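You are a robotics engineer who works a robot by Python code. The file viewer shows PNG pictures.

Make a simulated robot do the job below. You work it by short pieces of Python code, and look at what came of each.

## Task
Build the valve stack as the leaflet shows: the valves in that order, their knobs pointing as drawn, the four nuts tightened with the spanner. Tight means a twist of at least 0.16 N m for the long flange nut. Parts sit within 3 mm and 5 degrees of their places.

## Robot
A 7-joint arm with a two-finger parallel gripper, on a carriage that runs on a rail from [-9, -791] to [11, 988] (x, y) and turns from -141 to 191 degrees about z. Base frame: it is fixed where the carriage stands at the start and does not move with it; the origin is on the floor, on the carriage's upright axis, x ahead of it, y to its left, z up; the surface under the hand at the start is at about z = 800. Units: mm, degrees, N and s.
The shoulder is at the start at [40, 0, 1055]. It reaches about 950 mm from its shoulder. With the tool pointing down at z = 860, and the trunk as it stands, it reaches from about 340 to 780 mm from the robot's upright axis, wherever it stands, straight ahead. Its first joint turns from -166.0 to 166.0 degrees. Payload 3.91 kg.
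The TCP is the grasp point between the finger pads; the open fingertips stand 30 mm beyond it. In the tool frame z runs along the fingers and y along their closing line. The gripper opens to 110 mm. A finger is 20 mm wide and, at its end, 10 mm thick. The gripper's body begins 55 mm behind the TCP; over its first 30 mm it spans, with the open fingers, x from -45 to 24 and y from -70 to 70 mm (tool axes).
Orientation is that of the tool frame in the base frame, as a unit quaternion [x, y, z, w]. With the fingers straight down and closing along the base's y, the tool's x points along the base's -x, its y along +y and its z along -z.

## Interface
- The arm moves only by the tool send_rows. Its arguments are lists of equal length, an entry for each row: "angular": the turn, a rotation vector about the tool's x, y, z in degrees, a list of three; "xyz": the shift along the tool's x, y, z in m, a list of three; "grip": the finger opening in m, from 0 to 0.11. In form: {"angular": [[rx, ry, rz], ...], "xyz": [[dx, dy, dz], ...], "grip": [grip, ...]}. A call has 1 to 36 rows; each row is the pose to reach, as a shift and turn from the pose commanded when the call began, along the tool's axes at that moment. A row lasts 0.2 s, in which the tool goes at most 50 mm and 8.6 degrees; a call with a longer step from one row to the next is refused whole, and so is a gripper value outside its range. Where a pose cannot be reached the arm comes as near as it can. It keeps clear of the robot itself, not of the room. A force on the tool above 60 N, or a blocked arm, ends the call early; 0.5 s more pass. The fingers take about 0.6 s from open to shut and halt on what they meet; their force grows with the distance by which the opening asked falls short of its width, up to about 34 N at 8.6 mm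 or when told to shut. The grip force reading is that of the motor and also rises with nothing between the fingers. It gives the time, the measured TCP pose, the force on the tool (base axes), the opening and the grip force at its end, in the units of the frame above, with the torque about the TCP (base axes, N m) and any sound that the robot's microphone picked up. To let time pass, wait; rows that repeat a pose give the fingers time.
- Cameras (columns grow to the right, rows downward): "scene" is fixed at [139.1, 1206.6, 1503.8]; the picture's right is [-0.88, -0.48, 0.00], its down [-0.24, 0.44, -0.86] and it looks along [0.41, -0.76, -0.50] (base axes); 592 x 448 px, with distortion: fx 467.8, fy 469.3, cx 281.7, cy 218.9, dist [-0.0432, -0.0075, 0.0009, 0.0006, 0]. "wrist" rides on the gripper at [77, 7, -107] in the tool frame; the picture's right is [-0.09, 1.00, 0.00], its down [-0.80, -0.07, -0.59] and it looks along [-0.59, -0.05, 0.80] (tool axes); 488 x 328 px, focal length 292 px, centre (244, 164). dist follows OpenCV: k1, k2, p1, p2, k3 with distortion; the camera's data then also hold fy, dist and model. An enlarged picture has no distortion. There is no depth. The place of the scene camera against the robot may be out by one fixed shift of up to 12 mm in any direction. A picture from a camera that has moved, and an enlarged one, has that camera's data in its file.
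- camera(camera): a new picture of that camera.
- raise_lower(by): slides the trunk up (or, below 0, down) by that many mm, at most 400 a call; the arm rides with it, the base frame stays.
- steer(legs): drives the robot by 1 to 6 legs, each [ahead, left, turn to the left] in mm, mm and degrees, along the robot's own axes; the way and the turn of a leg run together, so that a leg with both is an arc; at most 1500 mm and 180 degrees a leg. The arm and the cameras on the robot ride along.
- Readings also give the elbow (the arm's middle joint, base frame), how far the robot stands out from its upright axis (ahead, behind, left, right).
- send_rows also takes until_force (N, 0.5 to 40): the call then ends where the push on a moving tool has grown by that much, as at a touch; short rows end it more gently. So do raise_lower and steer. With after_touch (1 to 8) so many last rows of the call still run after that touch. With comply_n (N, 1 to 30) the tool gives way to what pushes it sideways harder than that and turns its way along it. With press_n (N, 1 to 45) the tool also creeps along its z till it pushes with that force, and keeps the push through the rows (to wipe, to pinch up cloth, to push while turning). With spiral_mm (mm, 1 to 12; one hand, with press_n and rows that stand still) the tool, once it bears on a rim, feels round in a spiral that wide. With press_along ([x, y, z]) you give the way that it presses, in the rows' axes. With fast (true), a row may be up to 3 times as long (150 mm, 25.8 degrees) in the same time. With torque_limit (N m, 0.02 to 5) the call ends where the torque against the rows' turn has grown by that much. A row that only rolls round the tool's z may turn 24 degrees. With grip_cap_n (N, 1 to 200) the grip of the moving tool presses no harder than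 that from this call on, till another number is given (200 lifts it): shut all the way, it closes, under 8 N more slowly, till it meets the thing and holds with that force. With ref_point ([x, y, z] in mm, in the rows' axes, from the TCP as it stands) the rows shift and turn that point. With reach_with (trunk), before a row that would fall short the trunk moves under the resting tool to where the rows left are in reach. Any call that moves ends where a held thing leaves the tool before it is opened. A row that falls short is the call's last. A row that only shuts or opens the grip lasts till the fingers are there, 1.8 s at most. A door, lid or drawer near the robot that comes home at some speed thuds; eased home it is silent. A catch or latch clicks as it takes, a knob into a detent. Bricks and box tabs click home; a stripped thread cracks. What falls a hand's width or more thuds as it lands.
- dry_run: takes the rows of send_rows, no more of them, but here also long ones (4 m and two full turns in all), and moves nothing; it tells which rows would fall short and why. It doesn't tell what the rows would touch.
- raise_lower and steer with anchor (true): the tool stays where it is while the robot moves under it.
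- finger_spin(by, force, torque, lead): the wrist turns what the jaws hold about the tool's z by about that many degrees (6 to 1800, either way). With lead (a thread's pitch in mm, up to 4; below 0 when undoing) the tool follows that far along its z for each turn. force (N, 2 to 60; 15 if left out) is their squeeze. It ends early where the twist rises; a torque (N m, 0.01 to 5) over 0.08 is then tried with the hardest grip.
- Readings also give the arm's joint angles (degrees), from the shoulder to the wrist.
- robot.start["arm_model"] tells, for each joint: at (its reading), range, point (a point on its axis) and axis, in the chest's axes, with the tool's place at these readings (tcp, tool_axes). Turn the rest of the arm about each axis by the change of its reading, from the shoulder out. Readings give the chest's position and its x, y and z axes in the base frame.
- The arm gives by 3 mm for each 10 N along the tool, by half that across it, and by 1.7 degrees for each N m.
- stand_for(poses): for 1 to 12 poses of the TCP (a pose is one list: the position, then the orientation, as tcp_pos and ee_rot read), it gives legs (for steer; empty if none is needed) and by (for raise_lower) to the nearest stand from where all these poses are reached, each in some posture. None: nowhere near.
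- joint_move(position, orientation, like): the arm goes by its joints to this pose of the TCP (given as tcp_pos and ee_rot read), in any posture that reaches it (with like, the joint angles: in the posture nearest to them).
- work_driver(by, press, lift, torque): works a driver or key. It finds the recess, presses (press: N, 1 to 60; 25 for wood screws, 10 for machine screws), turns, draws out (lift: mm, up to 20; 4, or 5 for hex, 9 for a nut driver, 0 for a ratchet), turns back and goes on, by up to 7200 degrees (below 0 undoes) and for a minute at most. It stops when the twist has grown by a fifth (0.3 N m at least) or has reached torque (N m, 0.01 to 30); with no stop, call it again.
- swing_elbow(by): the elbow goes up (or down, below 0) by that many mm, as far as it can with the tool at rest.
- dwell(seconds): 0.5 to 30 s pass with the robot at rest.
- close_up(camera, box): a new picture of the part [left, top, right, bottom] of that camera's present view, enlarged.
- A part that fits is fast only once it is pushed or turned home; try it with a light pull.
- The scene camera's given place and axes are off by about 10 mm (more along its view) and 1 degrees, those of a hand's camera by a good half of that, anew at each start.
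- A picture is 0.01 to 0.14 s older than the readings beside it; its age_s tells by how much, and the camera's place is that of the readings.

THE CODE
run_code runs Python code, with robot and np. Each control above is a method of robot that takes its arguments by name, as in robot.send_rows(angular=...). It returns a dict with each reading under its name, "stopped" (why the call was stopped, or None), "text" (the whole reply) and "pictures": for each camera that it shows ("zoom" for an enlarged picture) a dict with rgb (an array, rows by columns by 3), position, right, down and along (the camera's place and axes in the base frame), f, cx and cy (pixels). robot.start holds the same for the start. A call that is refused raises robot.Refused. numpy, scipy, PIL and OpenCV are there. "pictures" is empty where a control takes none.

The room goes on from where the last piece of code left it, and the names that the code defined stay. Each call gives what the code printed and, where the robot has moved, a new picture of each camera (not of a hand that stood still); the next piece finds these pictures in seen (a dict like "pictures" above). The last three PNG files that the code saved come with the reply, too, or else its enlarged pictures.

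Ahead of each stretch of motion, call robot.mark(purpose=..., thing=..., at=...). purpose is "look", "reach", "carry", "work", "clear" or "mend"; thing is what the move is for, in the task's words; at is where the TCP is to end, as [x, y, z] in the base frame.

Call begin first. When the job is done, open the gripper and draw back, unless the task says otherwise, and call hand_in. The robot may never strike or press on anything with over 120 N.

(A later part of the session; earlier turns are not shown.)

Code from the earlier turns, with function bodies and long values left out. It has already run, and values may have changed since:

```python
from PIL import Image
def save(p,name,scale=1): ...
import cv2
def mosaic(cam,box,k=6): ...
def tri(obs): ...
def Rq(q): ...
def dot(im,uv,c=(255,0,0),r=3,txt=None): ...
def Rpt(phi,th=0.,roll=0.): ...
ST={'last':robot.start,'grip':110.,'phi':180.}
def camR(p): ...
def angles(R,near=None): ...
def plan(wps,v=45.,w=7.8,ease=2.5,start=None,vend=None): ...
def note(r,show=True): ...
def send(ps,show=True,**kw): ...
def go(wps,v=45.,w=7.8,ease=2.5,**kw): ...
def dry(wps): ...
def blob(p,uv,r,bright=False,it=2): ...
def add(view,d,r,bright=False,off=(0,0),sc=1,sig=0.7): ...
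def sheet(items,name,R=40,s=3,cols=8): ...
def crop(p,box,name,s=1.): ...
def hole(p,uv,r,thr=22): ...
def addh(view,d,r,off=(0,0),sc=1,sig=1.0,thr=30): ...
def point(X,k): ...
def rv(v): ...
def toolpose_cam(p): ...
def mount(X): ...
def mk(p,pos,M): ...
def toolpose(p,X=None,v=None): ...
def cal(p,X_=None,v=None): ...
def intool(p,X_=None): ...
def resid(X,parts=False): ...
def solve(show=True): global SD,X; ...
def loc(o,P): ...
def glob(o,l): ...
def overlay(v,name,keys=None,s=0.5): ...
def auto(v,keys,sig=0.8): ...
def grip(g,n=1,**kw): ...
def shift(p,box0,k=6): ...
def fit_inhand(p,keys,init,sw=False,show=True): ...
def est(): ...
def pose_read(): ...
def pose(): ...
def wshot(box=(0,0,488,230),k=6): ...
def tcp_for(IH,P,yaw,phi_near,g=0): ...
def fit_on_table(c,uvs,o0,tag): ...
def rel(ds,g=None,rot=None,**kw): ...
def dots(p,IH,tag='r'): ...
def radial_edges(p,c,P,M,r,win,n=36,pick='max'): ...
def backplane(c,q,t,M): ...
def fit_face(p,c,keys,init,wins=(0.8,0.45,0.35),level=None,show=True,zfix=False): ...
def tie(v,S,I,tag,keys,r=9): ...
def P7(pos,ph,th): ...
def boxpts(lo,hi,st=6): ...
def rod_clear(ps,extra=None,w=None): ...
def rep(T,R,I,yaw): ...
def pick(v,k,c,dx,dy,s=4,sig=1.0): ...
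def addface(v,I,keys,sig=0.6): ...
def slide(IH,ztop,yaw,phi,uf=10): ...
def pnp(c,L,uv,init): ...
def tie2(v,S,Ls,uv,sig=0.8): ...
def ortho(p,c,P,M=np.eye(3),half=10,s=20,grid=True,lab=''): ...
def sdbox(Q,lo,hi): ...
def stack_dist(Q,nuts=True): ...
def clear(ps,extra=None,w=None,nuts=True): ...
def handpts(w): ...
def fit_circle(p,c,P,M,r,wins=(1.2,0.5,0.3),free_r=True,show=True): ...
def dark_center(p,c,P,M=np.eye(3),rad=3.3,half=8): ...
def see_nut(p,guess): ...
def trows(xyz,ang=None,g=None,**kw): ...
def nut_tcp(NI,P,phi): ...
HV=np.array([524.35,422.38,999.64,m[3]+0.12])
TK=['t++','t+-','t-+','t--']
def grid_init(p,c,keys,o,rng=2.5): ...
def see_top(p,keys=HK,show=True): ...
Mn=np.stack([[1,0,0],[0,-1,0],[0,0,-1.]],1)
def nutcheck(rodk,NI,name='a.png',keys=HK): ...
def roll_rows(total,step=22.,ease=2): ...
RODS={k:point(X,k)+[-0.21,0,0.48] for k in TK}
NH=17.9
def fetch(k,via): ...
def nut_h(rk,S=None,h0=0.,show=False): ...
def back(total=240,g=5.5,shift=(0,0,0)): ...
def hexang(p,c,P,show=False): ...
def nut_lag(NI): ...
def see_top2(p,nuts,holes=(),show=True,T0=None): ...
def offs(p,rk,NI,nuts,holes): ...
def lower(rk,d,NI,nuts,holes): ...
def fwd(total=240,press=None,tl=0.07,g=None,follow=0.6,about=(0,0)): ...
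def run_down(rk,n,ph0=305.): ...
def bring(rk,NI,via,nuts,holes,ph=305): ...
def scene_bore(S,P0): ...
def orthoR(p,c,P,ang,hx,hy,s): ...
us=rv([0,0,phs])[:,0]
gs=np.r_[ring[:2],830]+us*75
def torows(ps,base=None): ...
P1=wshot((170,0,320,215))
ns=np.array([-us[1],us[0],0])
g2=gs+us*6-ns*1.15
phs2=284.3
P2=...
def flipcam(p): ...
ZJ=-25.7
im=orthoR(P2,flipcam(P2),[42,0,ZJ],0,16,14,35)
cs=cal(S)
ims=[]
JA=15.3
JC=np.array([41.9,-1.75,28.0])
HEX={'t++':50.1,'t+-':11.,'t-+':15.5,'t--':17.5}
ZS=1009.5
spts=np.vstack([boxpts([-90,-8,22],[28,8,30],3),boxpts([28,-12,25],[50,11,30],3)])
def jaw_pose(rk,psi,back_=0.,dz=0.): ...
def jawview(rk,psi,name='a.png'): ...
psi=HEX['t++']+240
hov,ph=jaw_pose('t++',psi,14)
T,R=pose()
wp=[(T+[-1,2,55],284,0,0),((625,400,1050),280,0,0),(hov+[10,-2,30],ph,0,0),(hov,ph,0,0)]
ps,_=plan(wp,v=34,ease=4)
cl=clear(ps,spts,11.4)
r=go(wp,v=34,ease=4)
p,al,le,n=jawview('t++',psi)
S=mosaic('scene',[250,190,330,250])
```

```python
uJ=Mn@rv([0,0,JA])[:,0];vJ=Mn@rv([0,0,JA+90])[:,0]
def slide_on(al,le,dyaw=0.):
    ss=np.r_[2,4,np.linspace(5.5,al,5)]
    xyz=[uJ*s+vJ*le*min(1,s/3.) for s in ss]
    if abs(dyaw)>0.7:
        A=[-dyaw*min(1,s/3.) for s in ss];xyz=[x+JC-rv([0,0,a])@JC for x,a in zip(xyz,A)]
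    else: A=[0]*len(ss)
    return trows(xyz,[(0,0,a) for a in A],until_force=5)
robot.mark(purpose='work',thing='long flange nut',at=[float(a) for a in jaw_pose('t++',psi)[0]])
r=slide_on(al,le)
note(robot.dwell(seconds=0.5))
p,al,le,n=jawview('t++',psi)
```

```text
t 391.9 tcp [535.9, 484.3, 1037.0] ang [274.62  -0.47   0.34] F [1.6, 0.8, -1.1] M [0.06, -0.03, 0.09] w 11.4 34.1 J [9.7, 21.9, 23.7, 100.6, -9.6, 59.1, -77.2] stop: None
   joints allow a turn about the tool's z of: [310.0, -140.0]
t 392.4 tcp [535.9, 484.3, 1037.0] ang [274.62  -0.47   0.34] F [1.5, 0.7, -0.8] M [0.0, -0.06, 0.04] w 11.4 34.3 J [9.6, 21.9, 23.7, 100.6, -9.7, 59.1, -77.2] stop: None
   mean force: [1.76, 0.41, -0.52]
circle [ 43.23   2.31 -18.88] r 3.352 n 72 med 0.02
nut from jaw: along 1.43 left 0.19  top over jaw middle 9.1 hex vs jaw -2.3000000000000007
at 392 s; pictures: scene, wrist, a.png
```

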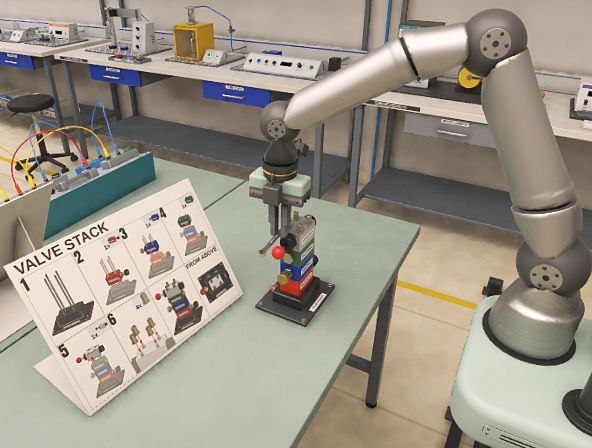

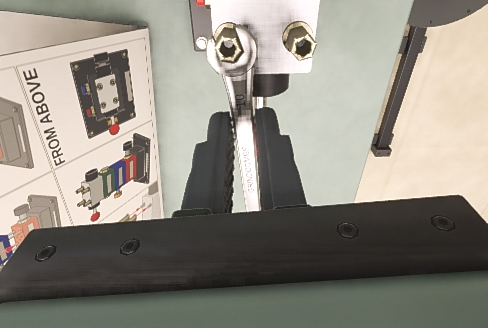

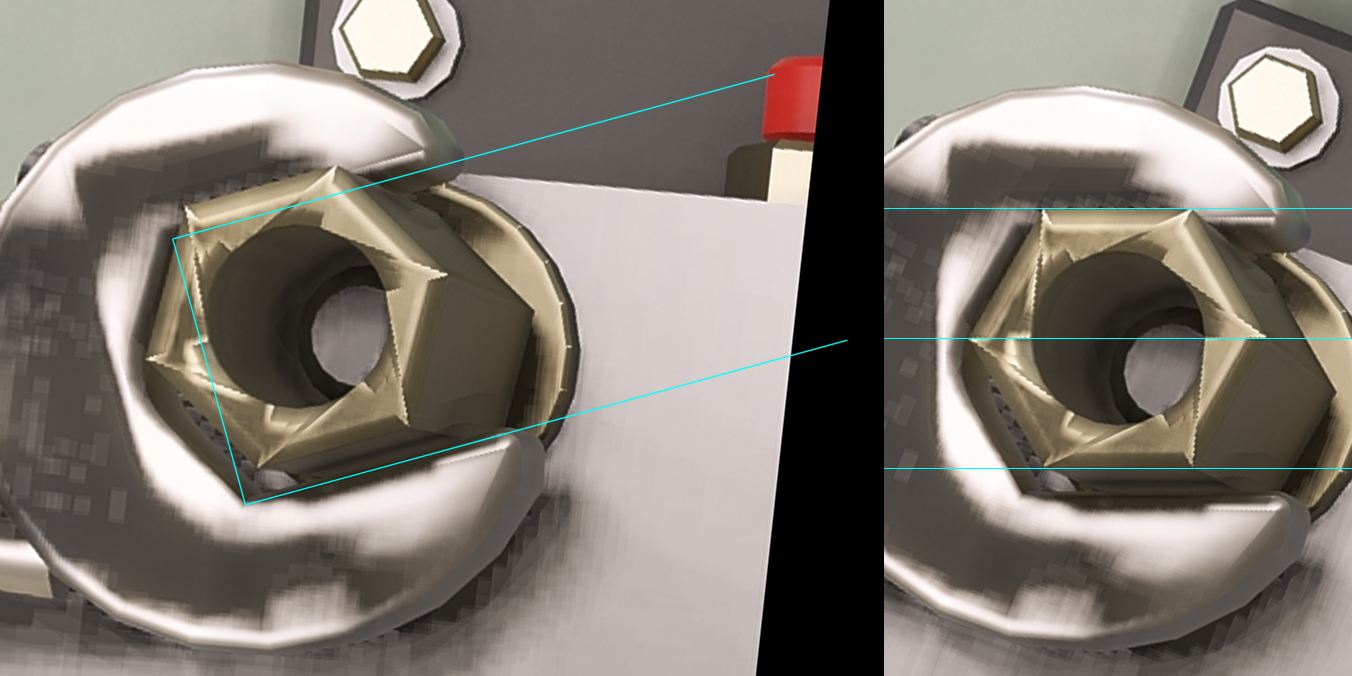

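```python
def twist(n,k=3):
    """twist on the nut about its axis (N m, + = resisting tightening); n = nut in the tool frame"""
    Fs=[];Ms=[ST['last']['moment']]
    for i in range(k):
        r=note(robot.dwell(seconds=0.5),False);Fs.append(r['mean force']);Ms.append(r['moment'])
    F=np.mean(Fs,0);M=np.mean(Ms,0);rr=-Rq(r['ee_rot'])@n/1000
    tau=M[2]+np.cross(rr,F)[2];print('F',F,'Mz %.3f  twist %.3f'%(M[2],tau),'w',r['gripper_width'],'phi %.2f'%angles(Rq(r['ee_rot']))[0]);return tau
def corners_angle(p,n):
    """direction of the top hexagon's corners in the flipped tool frame, by correlation with a drawn hexagon outline"""
    cf=flipcam(p);return hexang(p,cf,n)
def turn(deg,nt,push=0.,step=2.,tl=0.2):
    k=int(np.ceil(abs(deg)/step));A=np.linspace(0,deg,k+1)[1:]
    return trows([uJ*push*a/deg for a in A],[(0,0,a) for a in A],ref_point=[float(x) for x in nt],torque_limit=tl)
nt=np.array([n[0],-n[1],28.]);print(twist(nt,2))
r=turn(9,nt,push=0.8);tau=twist(nt)
p,al,le,n=jawview('t++',psi)
```

```text
F [ 1.57  0.79 -0.29] Mz 0.070  twist -0.002 w 11.4 phi 274.62
-0.0018710792223892159
t 394.7 tcp [541.6, 485.2, 1037.9] ang [266.11  -0.23  -0.25] F [-2.8, 3.6, -1.7] M [0.13, 0.03, 0.15] w 11.4 34.2 J [8.1, 22.8, 21.8, 99.1, -9.3, 60.1, -69.2] stop: None
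   joints allow a turn about the tool's z of: [260.0, -140.0]
F [-2.35  3.11 -1.65] Mz 0.095  twist 0.199 w 11.4 phi 265.87
circle [ 42.25   3.1  -20.03] r 3.378 n 72 med 0.014
nut from jaw: along 0.69 left 1.21  top over jaw middle 8.0 hex vs jaw 3.700000000000003
at 396 s; pictures: scene, wrist, a.png
```

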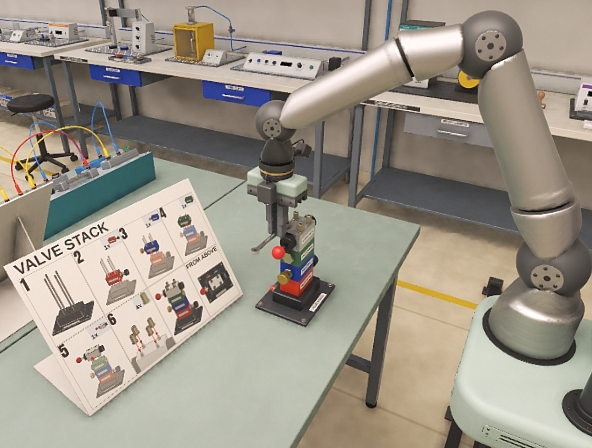

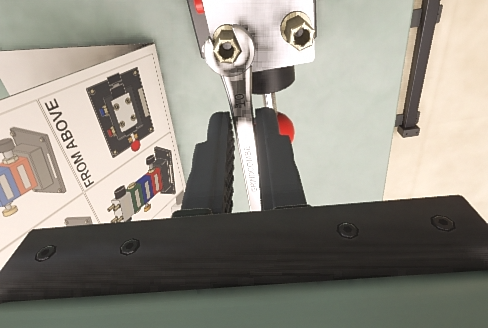

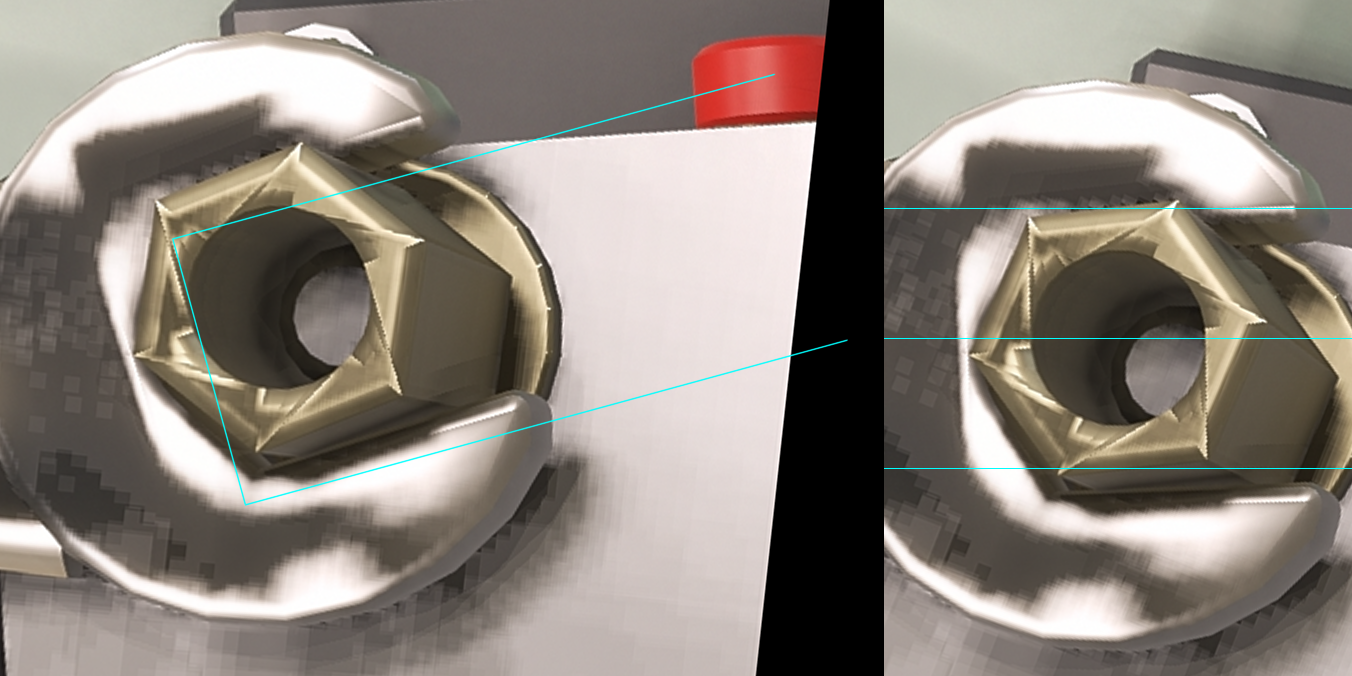

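```python
nt=np.array([n[0],-n[1],28.])
r=turn(1.5,nt,step=0.75);tau=twist(nt)
p,al,le,n=jawview('t++',psi)
```

```text
t 396.9 tcp [543.1, 485.3, 1037.6] ang [264.49  -0.39  -0.26] F [-2.3, 2.8, -1.9] M [0.13, 0.18, 0.1] w 11.4 34.0 J [7.9, 22.9, 21.5, 98.9, -9.0, 60.1, -67.8] stop: None
   joints allow a turn about the tool's z of: [300.0, -150.0]
F [-2.85  2.77 -1.26] Mz 0.090  twist 0.213 w 11.4 phi 264.16
circle [ 42.32   3.1  -19.63] r 3.365 n 72 med 0.013
nut from jaw: along 0.76 left 1.19  top over jaw middle 8.4 hex vs jaw 3.700000000000003
at 398 s; pictures: scene, wrist, a.png
```

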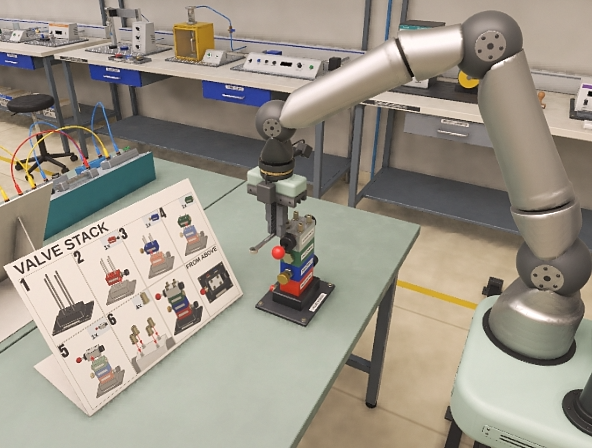

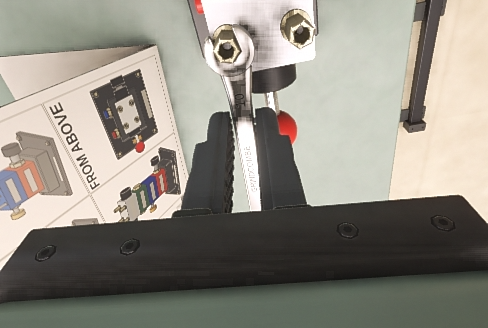

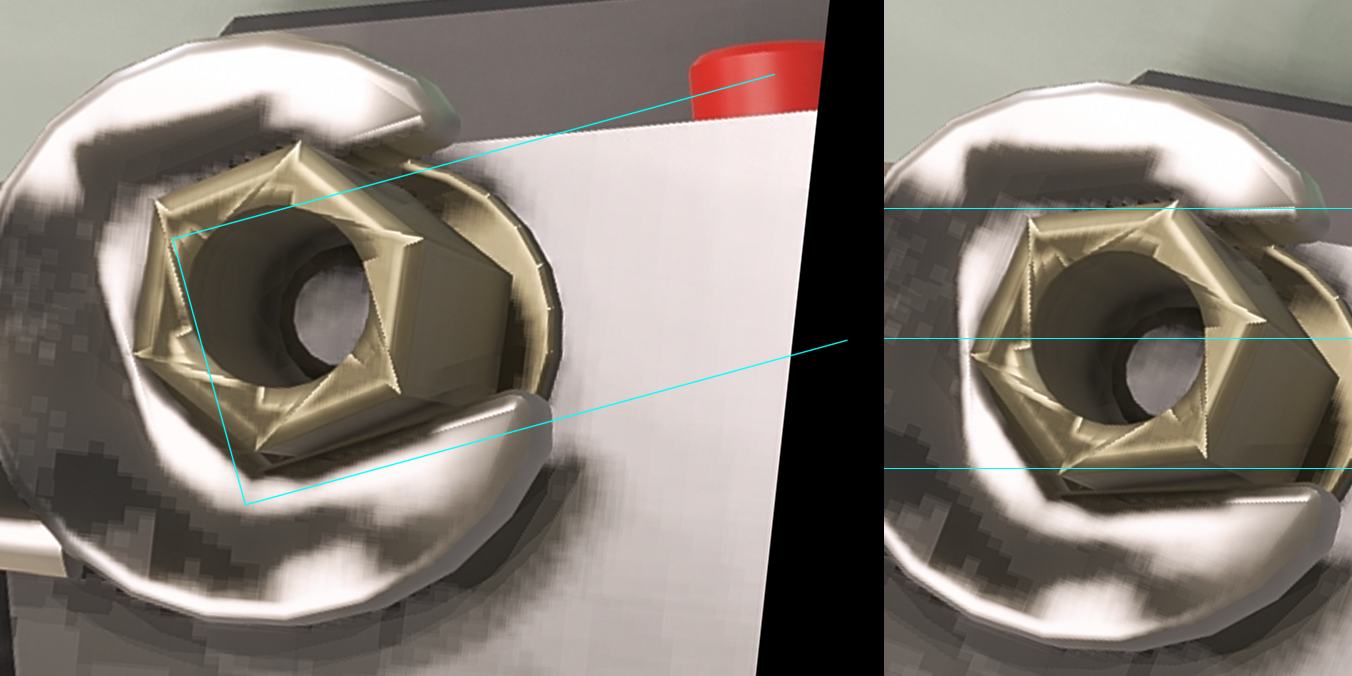

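```python
r=turn(5,nt,step=1.25);tau=twist(nt,4)
p,al,le,n=jawview('t++',psi)
```

```text
t 399.9 tcp [545.4, 484.9, 1037.6] ang [259.2   -0.31  -0.19] F [-4.2, 3.0, -1.4] M [0.06, 0.04, 0.12] w 11.5 34.5 J [7.0, 23.3, 20.4, 98.0, -8.7, 60.4, -63.0] stop: None
   joints allow a turn about the tool's z of: [290.0, -150.0]
F [-3.75  3.11 -1.24] Mz 0.094  twist 0.267 w 11.5 phi 258.97
circle [ 42.37   3.15 -19.61] r 3.36 n 72 med 0.014
nut from jaw: along 0.83 left 1.23  top over jaw middle 8.4 hex vs jaw 3.700000000000003
at 402 s; pictures: scene, wrist, a.png
```

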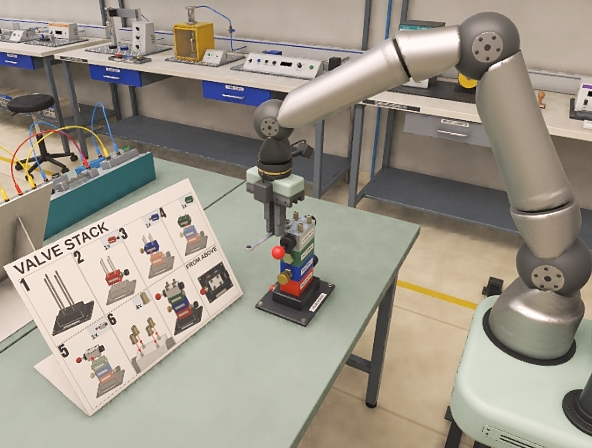

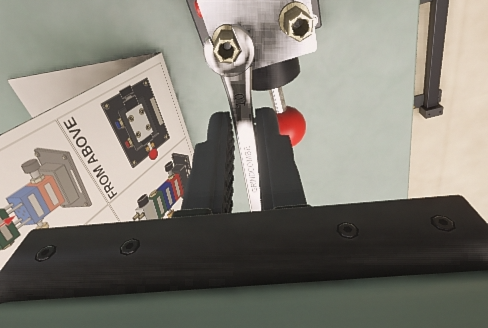

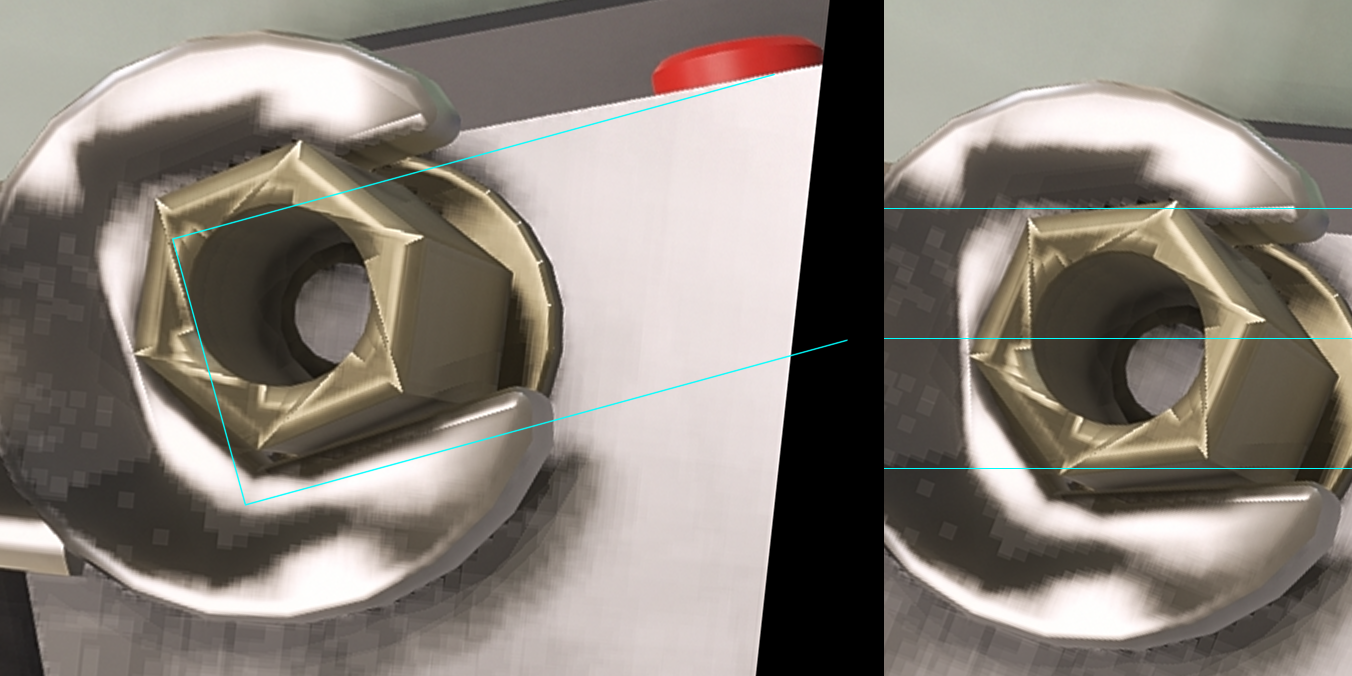

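```python
def turn2(deg,nt,shift=(0,0,0),step=4.,**kw):
    A=roll_rows(deg,step,1.5);return trows([np.array(shift,float)*min(1,a/deg*2) for a in A],[(0,0,a) for a in A],ref_point=[float(x) for x in nt],**kw)
robot.mark(purpose='mend',thing='long flange nut',at=[float(a) for a in pose()[0]])
r=turn2(-29,nt);tau=twist(nt,2)
p,al,le,n=jawview('t++',psi)
```

```text
t 404.0 tcp [526.2, 481.2, 1038.8] ang [288.3   -0.39   0.14] F [4.8, 5.0, -2.0] M [0.18, -0.08, 0.12] w 11.4 34.1 J [12.3, 21.0, 26.3, 102.3, -10.1, 58.9, -90.5] stop: None
   joints allow a turn about the tool's z of: [280.0, -120.0]
F [ 3.12  4.59 -1.99] Mz 0.130  twist -0.066 w 11.4 phi 288.39
circle [ 42.18   1.33 -20.81] r 3.379 n 72 med 0.02
nut from jaw: along 0.16 left -0.48  top over jaw middle 7.2 hex vs jaw -7.300000000000001
at 405 s; pictures: scene, wrist, a.png
```

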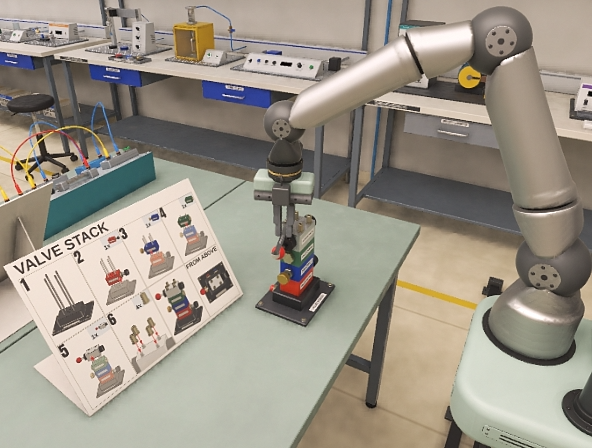

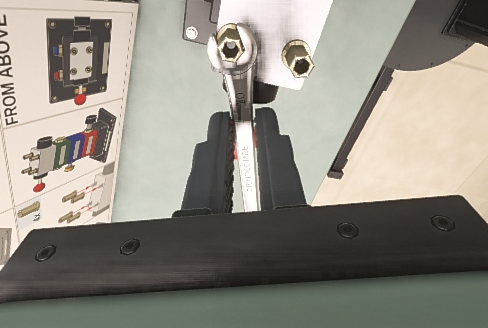

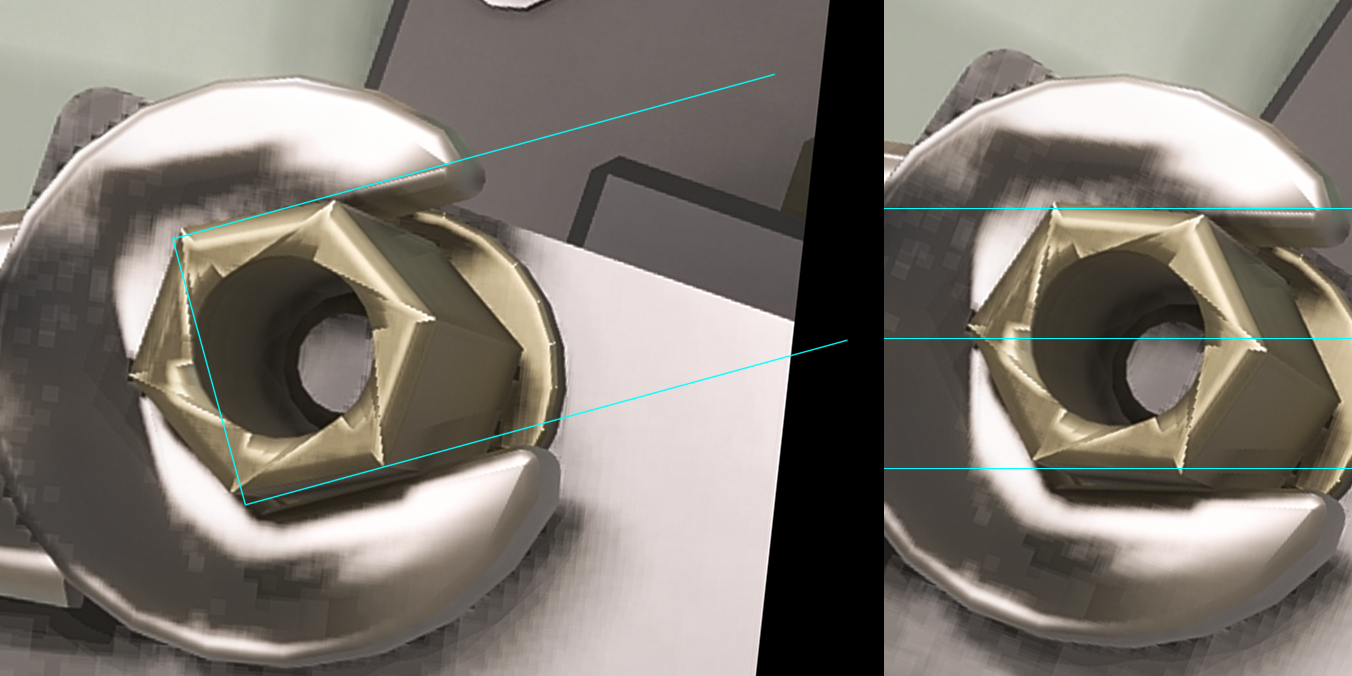

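```python
robot.mark(purpose='work',thing='long flange nut',at=[546,485,1037])
r=turn2(30.5,nt,shift=-uJ*0.4+[0,0,1.5],step=3.5);tau=twist(nt,4)
p,al,le,n=jawview('t++',psi)
```

```text
t 407.4 tcp [547.4, 485.1, 1037.3] ang [257.91  -0.16  -0.02] F [-4.3, 1.1, 1.1] M [0.1, 0.15, 0.19] w 11.4 34.3 J [6.5, 23.4, 19.9, 97.8, -8.8, 60.4, -61.6] stop: None
   joints allow a turn about the tool's z of: [290.0, -150.0]
F [-3.83  1.75  0.6 ] Mz 0.108  twist 0.280 w 11.4 phi 257.66
circle [ 42.53   2.92 -19.55] r 3.37 n 72 med 0.015
nut from jaw: along 0.92 left 0.96  top over jaw middle 8.4 hex vs jaw 4.200000000000003
at 409 s; pictures: scene, wrist, a.png
```

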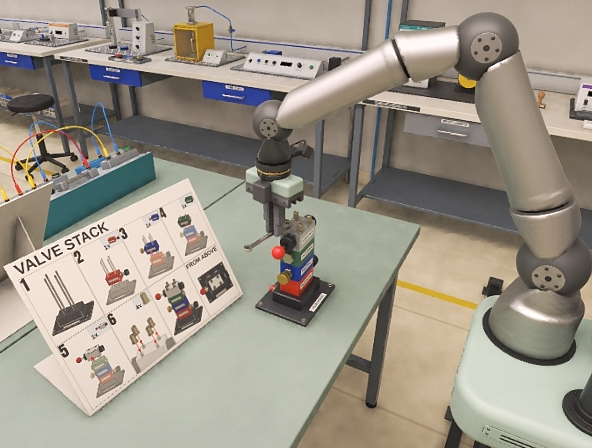

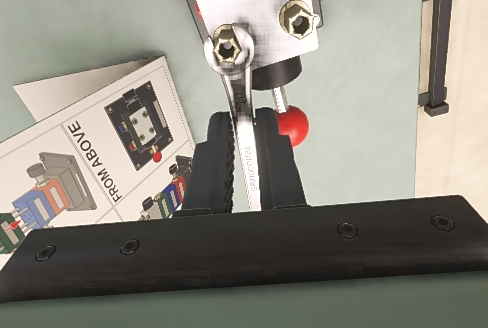

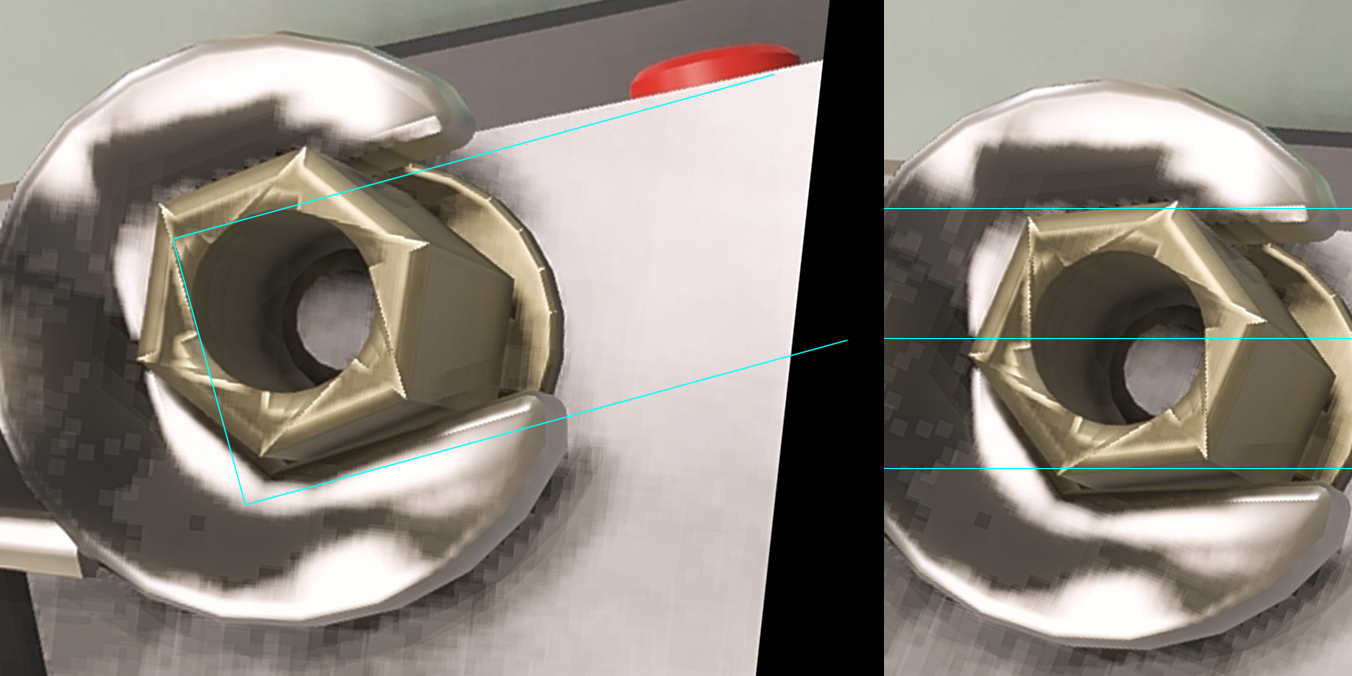

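```python
JC=np.array([42.5,-2.1,28.0])
def leave_and_go(nt,rel_hex,rk,psi,via):
    T,R=pose();ph=angles(R)[0];N=T+R@nt;ph1=ph+rel_hex
    T1=N-Rpt(ph1)@nt;T1[2]=T[2];u=rv([0,0,ph1+JA])[:,0]
    a,_=plan([((T+T1)/2+0.05*((T+T1)/2-N)*0,(ph+ph1)/2,0,0),(T1,ph1,0,0)],v=5,w=3.5,ease=1)
    st=np.r_[T1,ph1,0,0,0]
    b,_=plan([(T1-u*9,ph1,0,0)],v=5,ease=0.0,start=st)
    st=np.r_[T1-u*9,ph1,0,0,0];wp=[(T1-u*15+[0,0,4],ph1,0,0),(T1-u*17+[0,0,20],ph1+0.04*(via[0][1]-ph1),0,0)]+via
    if rk:
        hov,ph2=jaw_pose(rk,psi,15);wp+=[(hov+[0,0,20],ph2,0,0),(hov,ph2,0,0)]
    c,phe=plan(wp,v=22,w=7.8,ease=2.5,start=st)
    ps=a+b+c;cl=clear(ps,spts,11.4);print(len(a),len(b),len(ps),cl);return ps,phe
psi=HEX['t--']+120
ps,phe=leave_and_go(np.array([n[0],-n[1],28.]),6.3,'t--',psi,[((580,440,1062),195,0,0)])
```

```text
3 2 28 [ 0.  0.  0.  0.  0.  0.  4. 11. 12. 13. 13. 14. 14. 14. 14. 14. 14. 14. 14. 14. 14. 14. 13. 13. 12.  7.  1.  1.]
at 409 s; pictures: none, as the robot has not moved
```

```python
def leave(nt,rel_hex):
    A=[-rel_hex*f for f in(0.4,0.8,1,1,1,1)];Rr=rv([0,0,-rel_hex]);out=[0,0,1.5,5,9,12.5]
    r=trows([-(Rr@uJ)*s for s in out],[(0,0,a) for a in A],ref_point=[float(x) for x in nt],until_force=9);assert not r['stopped']
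def transit(rk,psi,via):
    T,R=pose();ph=angles(R)[0];u=rv([0,0,ph+JA])[:,0];hov,ph2=jaw_pose(rk,psi,15)
    wp=[(T-u*3+[0,0,18],ph+0.02*(via[0][1]-ph),0,0)]+via+[(hov+[0,0,20],ph2,0,0),(hov,ph2,0,0)]
    ps,_=plan(wp,v=24,w=7.8,ease=2.5);cl=clear(ps,spts,11.4);print(len(ps),cl);assert cl[3:-3].min()>=8
    robot.mark(purpose='carry',thing='spanner',at=[float(a) for a in jaw_pose(rk,psi)[0]])
    r=go(wp,v=24,w=7.8,ease=2.5);assert not r['stopped']
    note(robot.dwell(seconds=0.5),False)
    return jawview(rk,psi)
robot.mark(purpose='clear',thing='long flange nut',at=[541,498,1037])
leave(np.array([n[0],-n[1],28.]),6.0)
p,al,le,n=transit('t--',psi,[((580,440,1062),195,0,0)])
S=mosaic('scene',[255,190,335,250]);save(S,'b.png',2.2)
```

```text
t 411.0 tcp [541.0, 496.1, 1036.2] ang [263.43   0.32   0.02] F [0.2, 0.3, 0.1] M [-0.01, 0.01, -0.03] w 11.3 33.5 J [6.1, 23.1, 21.2, 98.7, -9.7, 60.0, -65.1] stop: None
   joints allow a turn about the tool's z of: [290.0, -150.0]
23 [ 0.  6. 10. 11. 12. 13. 14. 14. 14. 14. 14. 14. 14. 14. 14. 14. 14. 13. 13. 12.  8.  1.  1.]
t 416.1 tcp [543.9, 356.7, 1035.6] ang [122.51   0.06  -0.36] F [-0.1, -0.5, 0.2] M [0.01, -0.02, 0.03] w 11.3 33.9 J [-1.1, 21.5, -8.5, 99.6, 4.1, 58.8, 48.6] stop: None
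   joints allow a turn about the tool's z of: [170.0, -270.0]
circle [ 58.38   6.08 -18.46] r 3.353 n 70 med 0.01
nut from jaw: along 16.37 left -0.35  top over jaw middle 9.5 hex vs jaw -1.3000000000000007
at 417 s; pictures: scene, wrist, a.png, b.png
```

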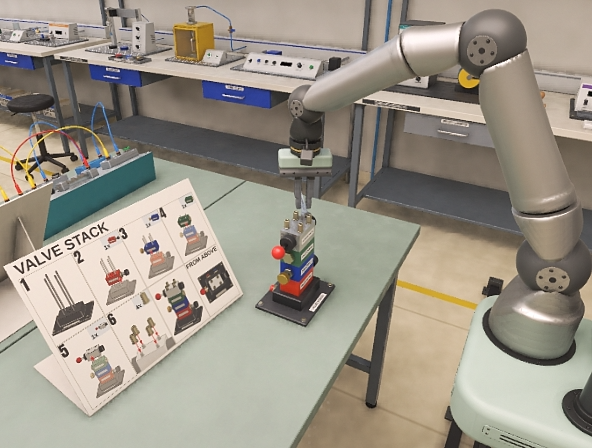

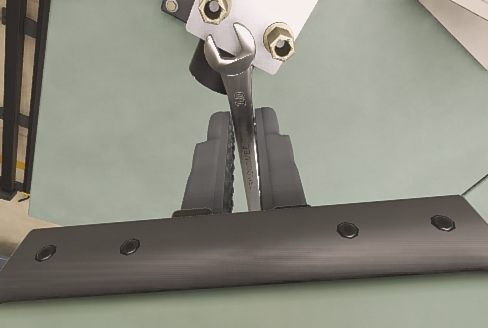

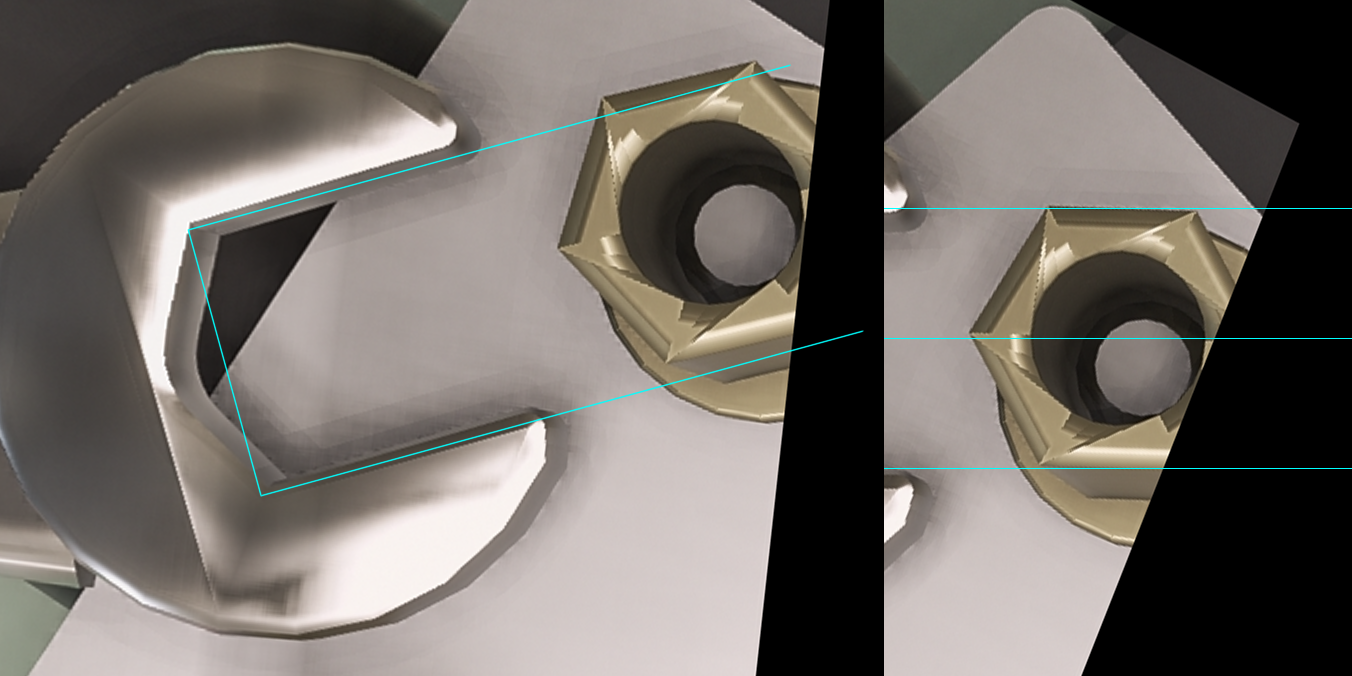

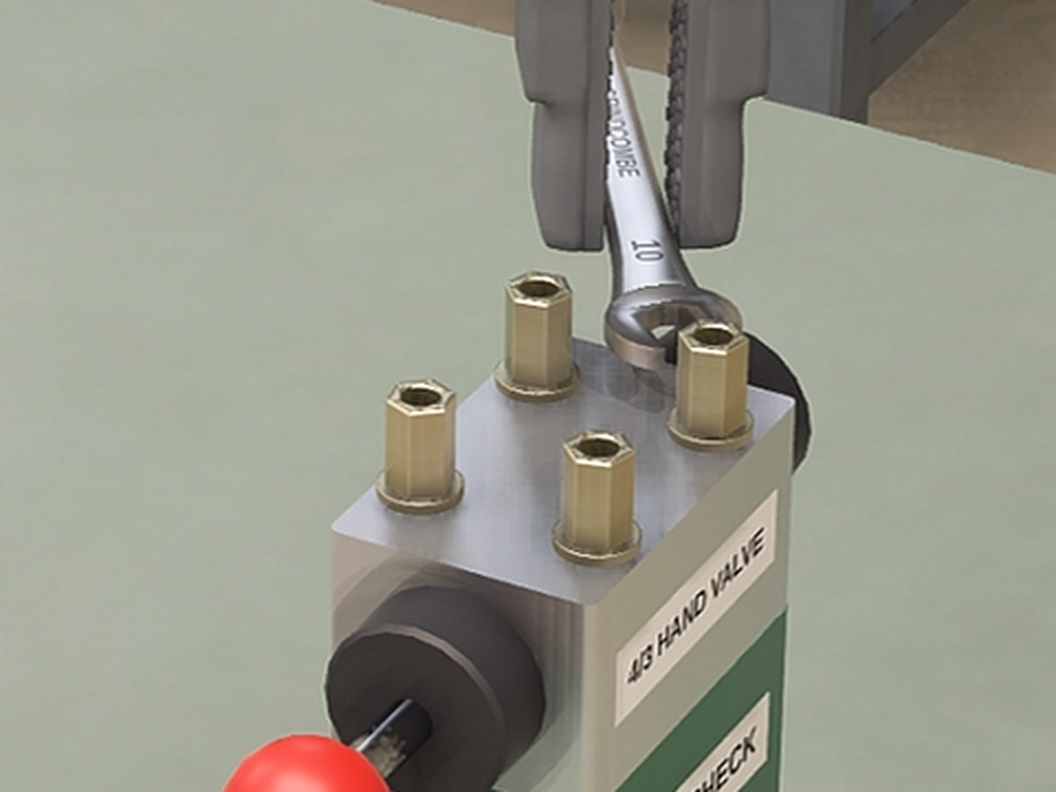

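```python
def slide_on(al,le,dyaw=0.,jleft=0.):
    fin=uJ*al+vJ*(le-jleft);un=Mn@rv([0,0,JA+1+dyaw])[:,0]
    ss=np.r_[2,4,np.linspace(6,al,5)];xyz=[];A=[]
    for s in ss:
        f=min(1,s/4.);x=f*(fin-un*al)+un*s;a=-dyaw*f;A.append(a);xyz.append(x+JC-rv([0,0,a])@JC)
    return trows(xyz,[(0,0,a) for a in A],until_force=5)
robot.mark(purpose='work',thing='long flange nut',at=[float(a) for a in jaw_pose('t--',psi)[0]])
r=slide_on(al+0.2,le,-2.5,0.25)
p,al,le,n=jawview('t--',psi)
```

```text
t 418.8 tcp [531.2, 366.8, 1036.1] ang [119.9   -0.07  -0.57] F [0.6, -1.9, -0.3] M [-0.07, -0.03, 0.02] w 11.3 33.8 J [-2.7, 19.5, -8.9, 102.4, 3.8, 57.9, 52.4] stop: stopped in row 7: the force on the tool changed by as much as was asked; the commanded pose now lies on the row's line, as far along as the tool got
   joints allow a turn about the tool's z of: [170.0, -280.0] | stopped in row 7: the force on the tool changed by as much as was asked; the commanded pose now lies on the row's line, as far along as the tool got
circle [ 42.89   2.38 -18.97] r 3.33 n 72 med 0.014
nut from jaw: along 0.45 left 0.16  top over jaw middle 9.0 hex vs jaw 0.6999999999999993
at 419 s; pictures: scene, wrist, a.png
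```

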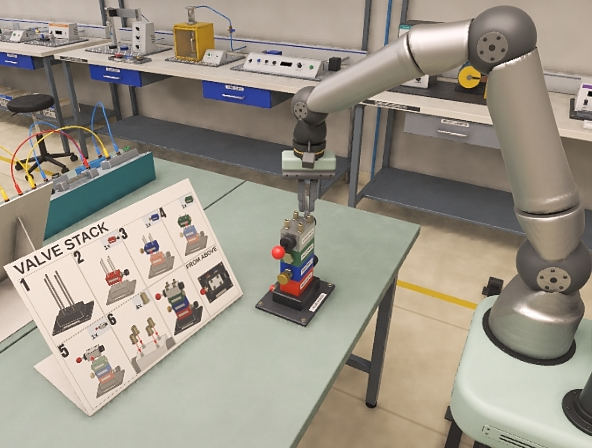

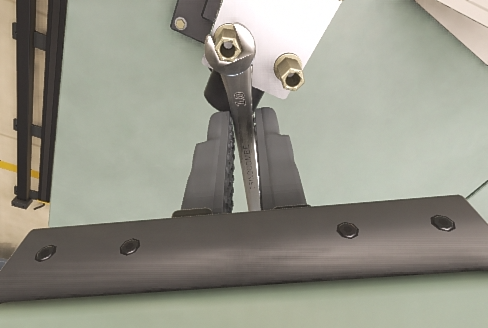

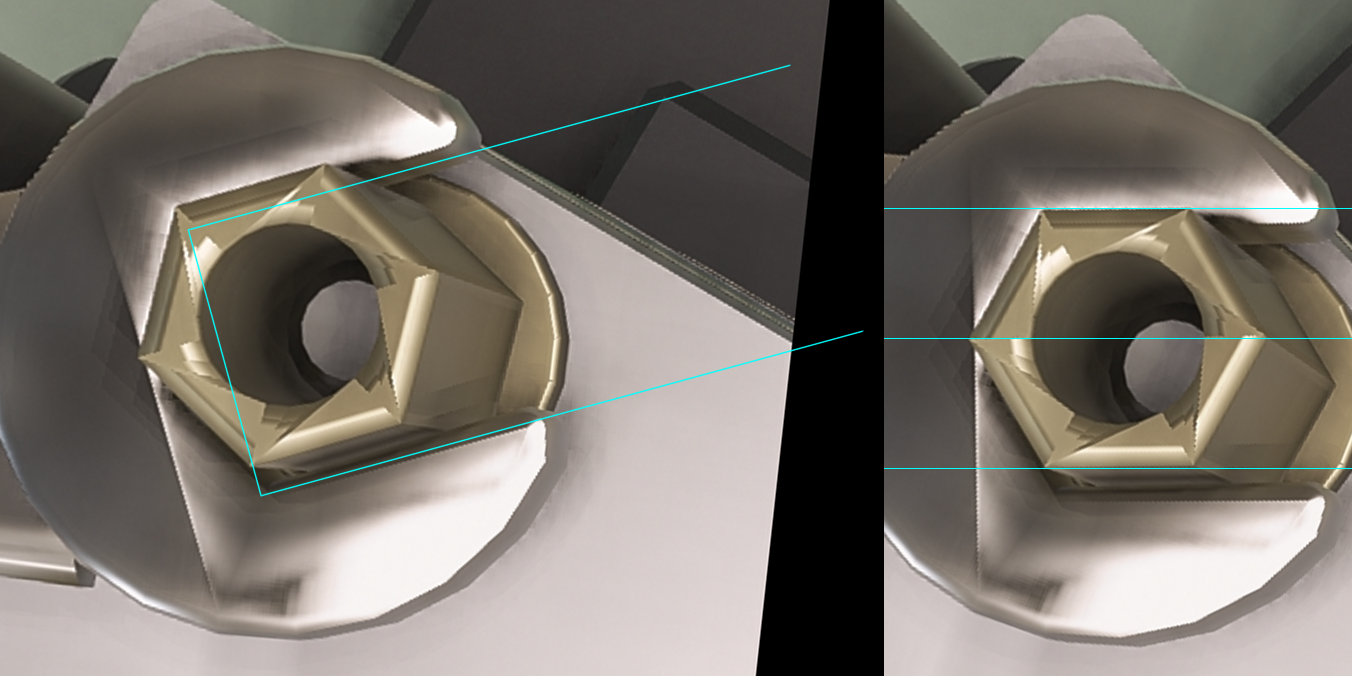

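```python
nt=np.array([n[0],-n[1],28.])
r=turn2(23,nt,shift=-uJ*0.4,step=3.,torque_limit=0.35);tau=twist(nt,4)
p,al,le,n=jawview('t--',psi)
```

```text
t 421.3 tcp [517.3, 360.7, 1037.5] ang [97.38  0.23 -0.26] F [3.5, -2.1, -0.4] M [0.03, -0.04, 0.17] w 11.4 34.0 J [-5.4, 17.9, -13.1, 105.1, 5.1, 57.3, 72.8] stop: None
   joints allow a turn about the tool's z of: [150.0, -260.0]
F [ 2.65 -1.67 -0.28] Mz 0.172  twist 0.272 w 11.4 phi 97.06
circle [ 42.75   3.1  -19.72] r 3.354 n 72 med 0.012
nut from jaw: along 0.50 left 0.90  top over jaw middle 8.3 hex vs jaw 6.700000000000003
at 423 s; pictures: scene, wrist, a.png
```

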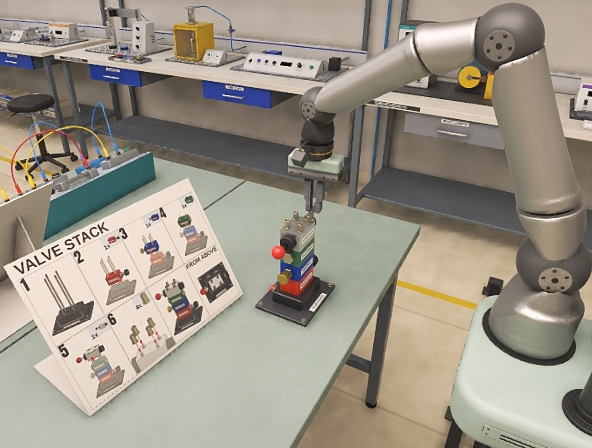

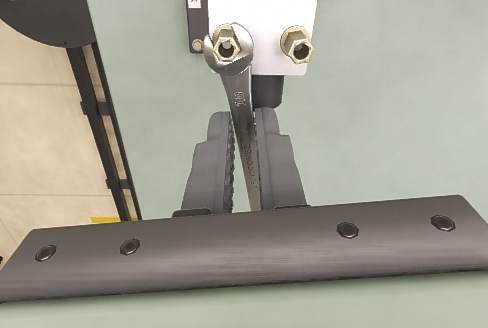

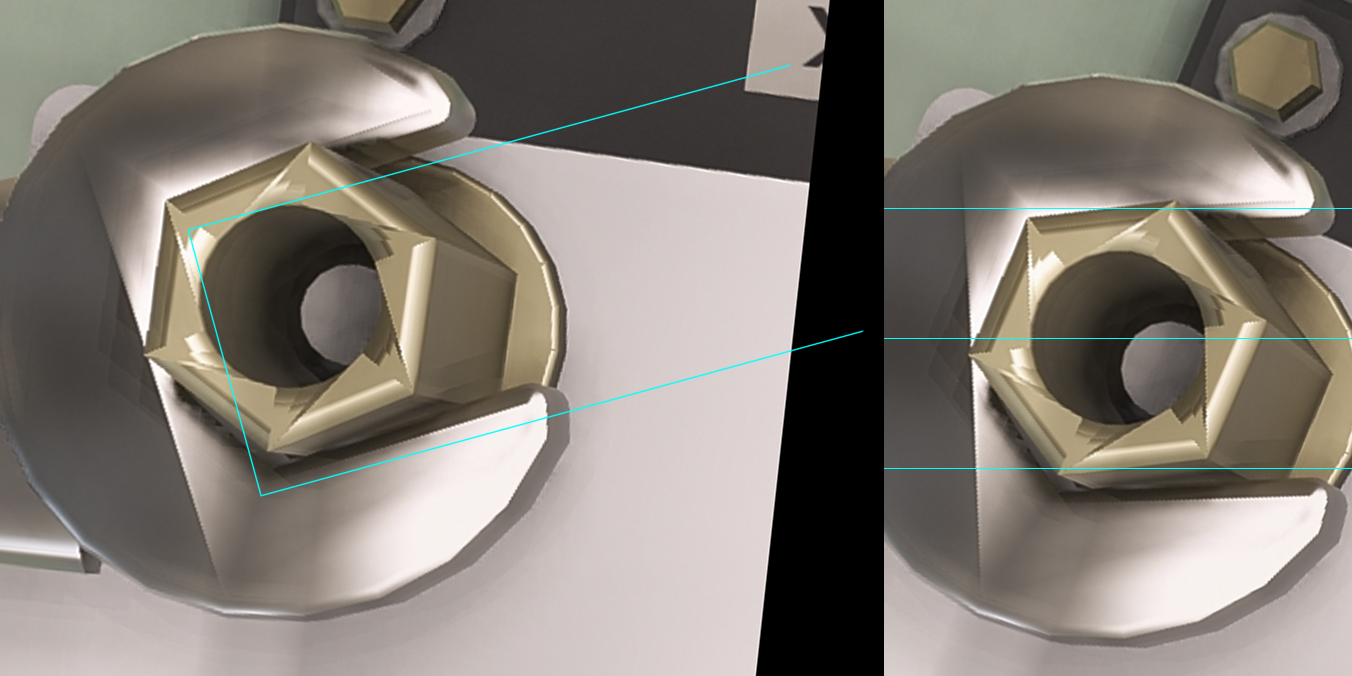

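```python
robot.mark(purpose='clear',thing='long flange nut',at=[527,351,1037])
leave(np.array([n[0],-n[1],28.]),5.5)
JC=np.array([42.7,-2.4,28.0])
psi=HEX['t+-']+120-1.2
def transit2(rk,psi):
    T,R=pose();ph=angles(R)[0];u=rv([0,0,ph+JA])[:,0];hov,ph2=jaw_pose(rk,psi,15)
    wp=[((T+hov)/2+[0,-9,1.],(ph+ph2)/2,0,0),(hov+[0,0,0.5],ph2,0,0)]
    ps,_=plan(wp,v=12,w=5,ease=2)
    hp=np.vstack([[[JC[0]+11.5*np.cos(a)-1.8,JC[1]+11.5*np.sin(a),28] for a in np.radians(np.arange(40,325,10))],[JC+7.2*uJ+s*vJ for s in(-7,-5,5,7)]])
    print(len(ps),clear(ps,hp,11.4));return wp
wp=transit2('t+-',psi)
```

```text
t 424.9 tcp [523.6, 350.1, 1036.7] ang [102.02   0.29  -0.36] F [0.1, 0.0, 0.3] M [-0.03, 0.0, 0.02] w 11.3 34.6 J [-3.6, 19.1, -12.6, 103.5, 5.4, 57.7, 66.8] stop: None
   joints allow a turn about the tool's z of: [150.0, -290.0]
7 [2. 6. 7. 4. 2. 2. 2.]
at 425 s; pictures: scene, wrist
```

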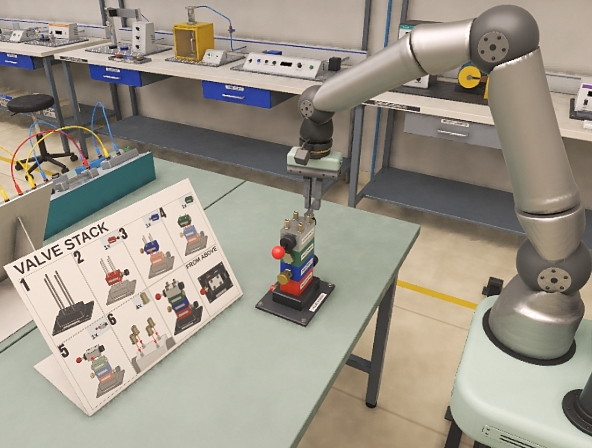

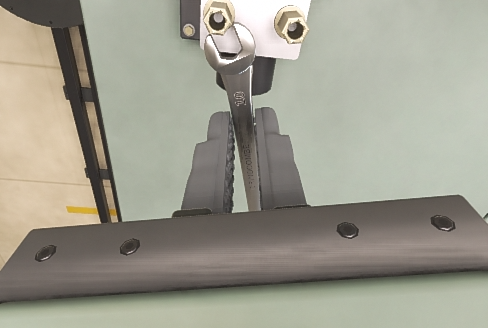

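```python
T,R=pose();ph=angles(R)[0];u=rv([0,0,ph+JA])[:,0];hov,ph2=jaw_pose('t+-',psi,15);u2=rv([0,0,psi])[:,0]
wp=[(T-u*7+[4,0,0.5],ph+1,0,0),(hov-u2*9+[-5,0,0.5],ph2-1,0,0),(hov,ph2,0,0)]
hp=np.vstack([[[JC[0]+11.5*np.cos(a)-1.8,JC[1]+11.5*np.sin(a),28] for a in np.radians(np.arange(40,325,10))],[JC+7.2*uJ+s*vJ for s in(-7,-5,5,7)]])
ps,_=plan(wp,v=10,w=5,ease=2);print(len(ps),clear(ps,hp,11.4))
robot.mark(purpose='carry',thing='spanner',at=[float(a) for a in jaw_pose('t+-',psi)[0]])
r=go(wp,v=10,w=5,ease=2);assert not r['stopped']
note(robot.dwell(seconds=0.5),False)
p,al,le,n=jawview('t+-',psi)
```

```text
8 [2. 6. 5. 2. 3. 8. 4. 2.]
t 426.8 tcp [571.5, 354.5, 1037.2] ang [114.91  -0.06   0.1 ] F [0.5, -0.4, -0.3] M [0.02, -0.02, 0.0] w 11.3 34.0 J [-1.9, 25.5, -9.8, 93.4, 4.7, 61.6, 56.0] stop: None
   joints allow a turn about the tool's z of: [160.0, -280.0]
circle [ 56.6    7.75 -18.85] r 3.351 n 72 med 0.016
nut from jaw: along 14.82 left 1.49  top over jaw middle 9.2 hex vs jaw 0.1999999999999993
at 427 s; pictures: scene, wrist, a.png
```

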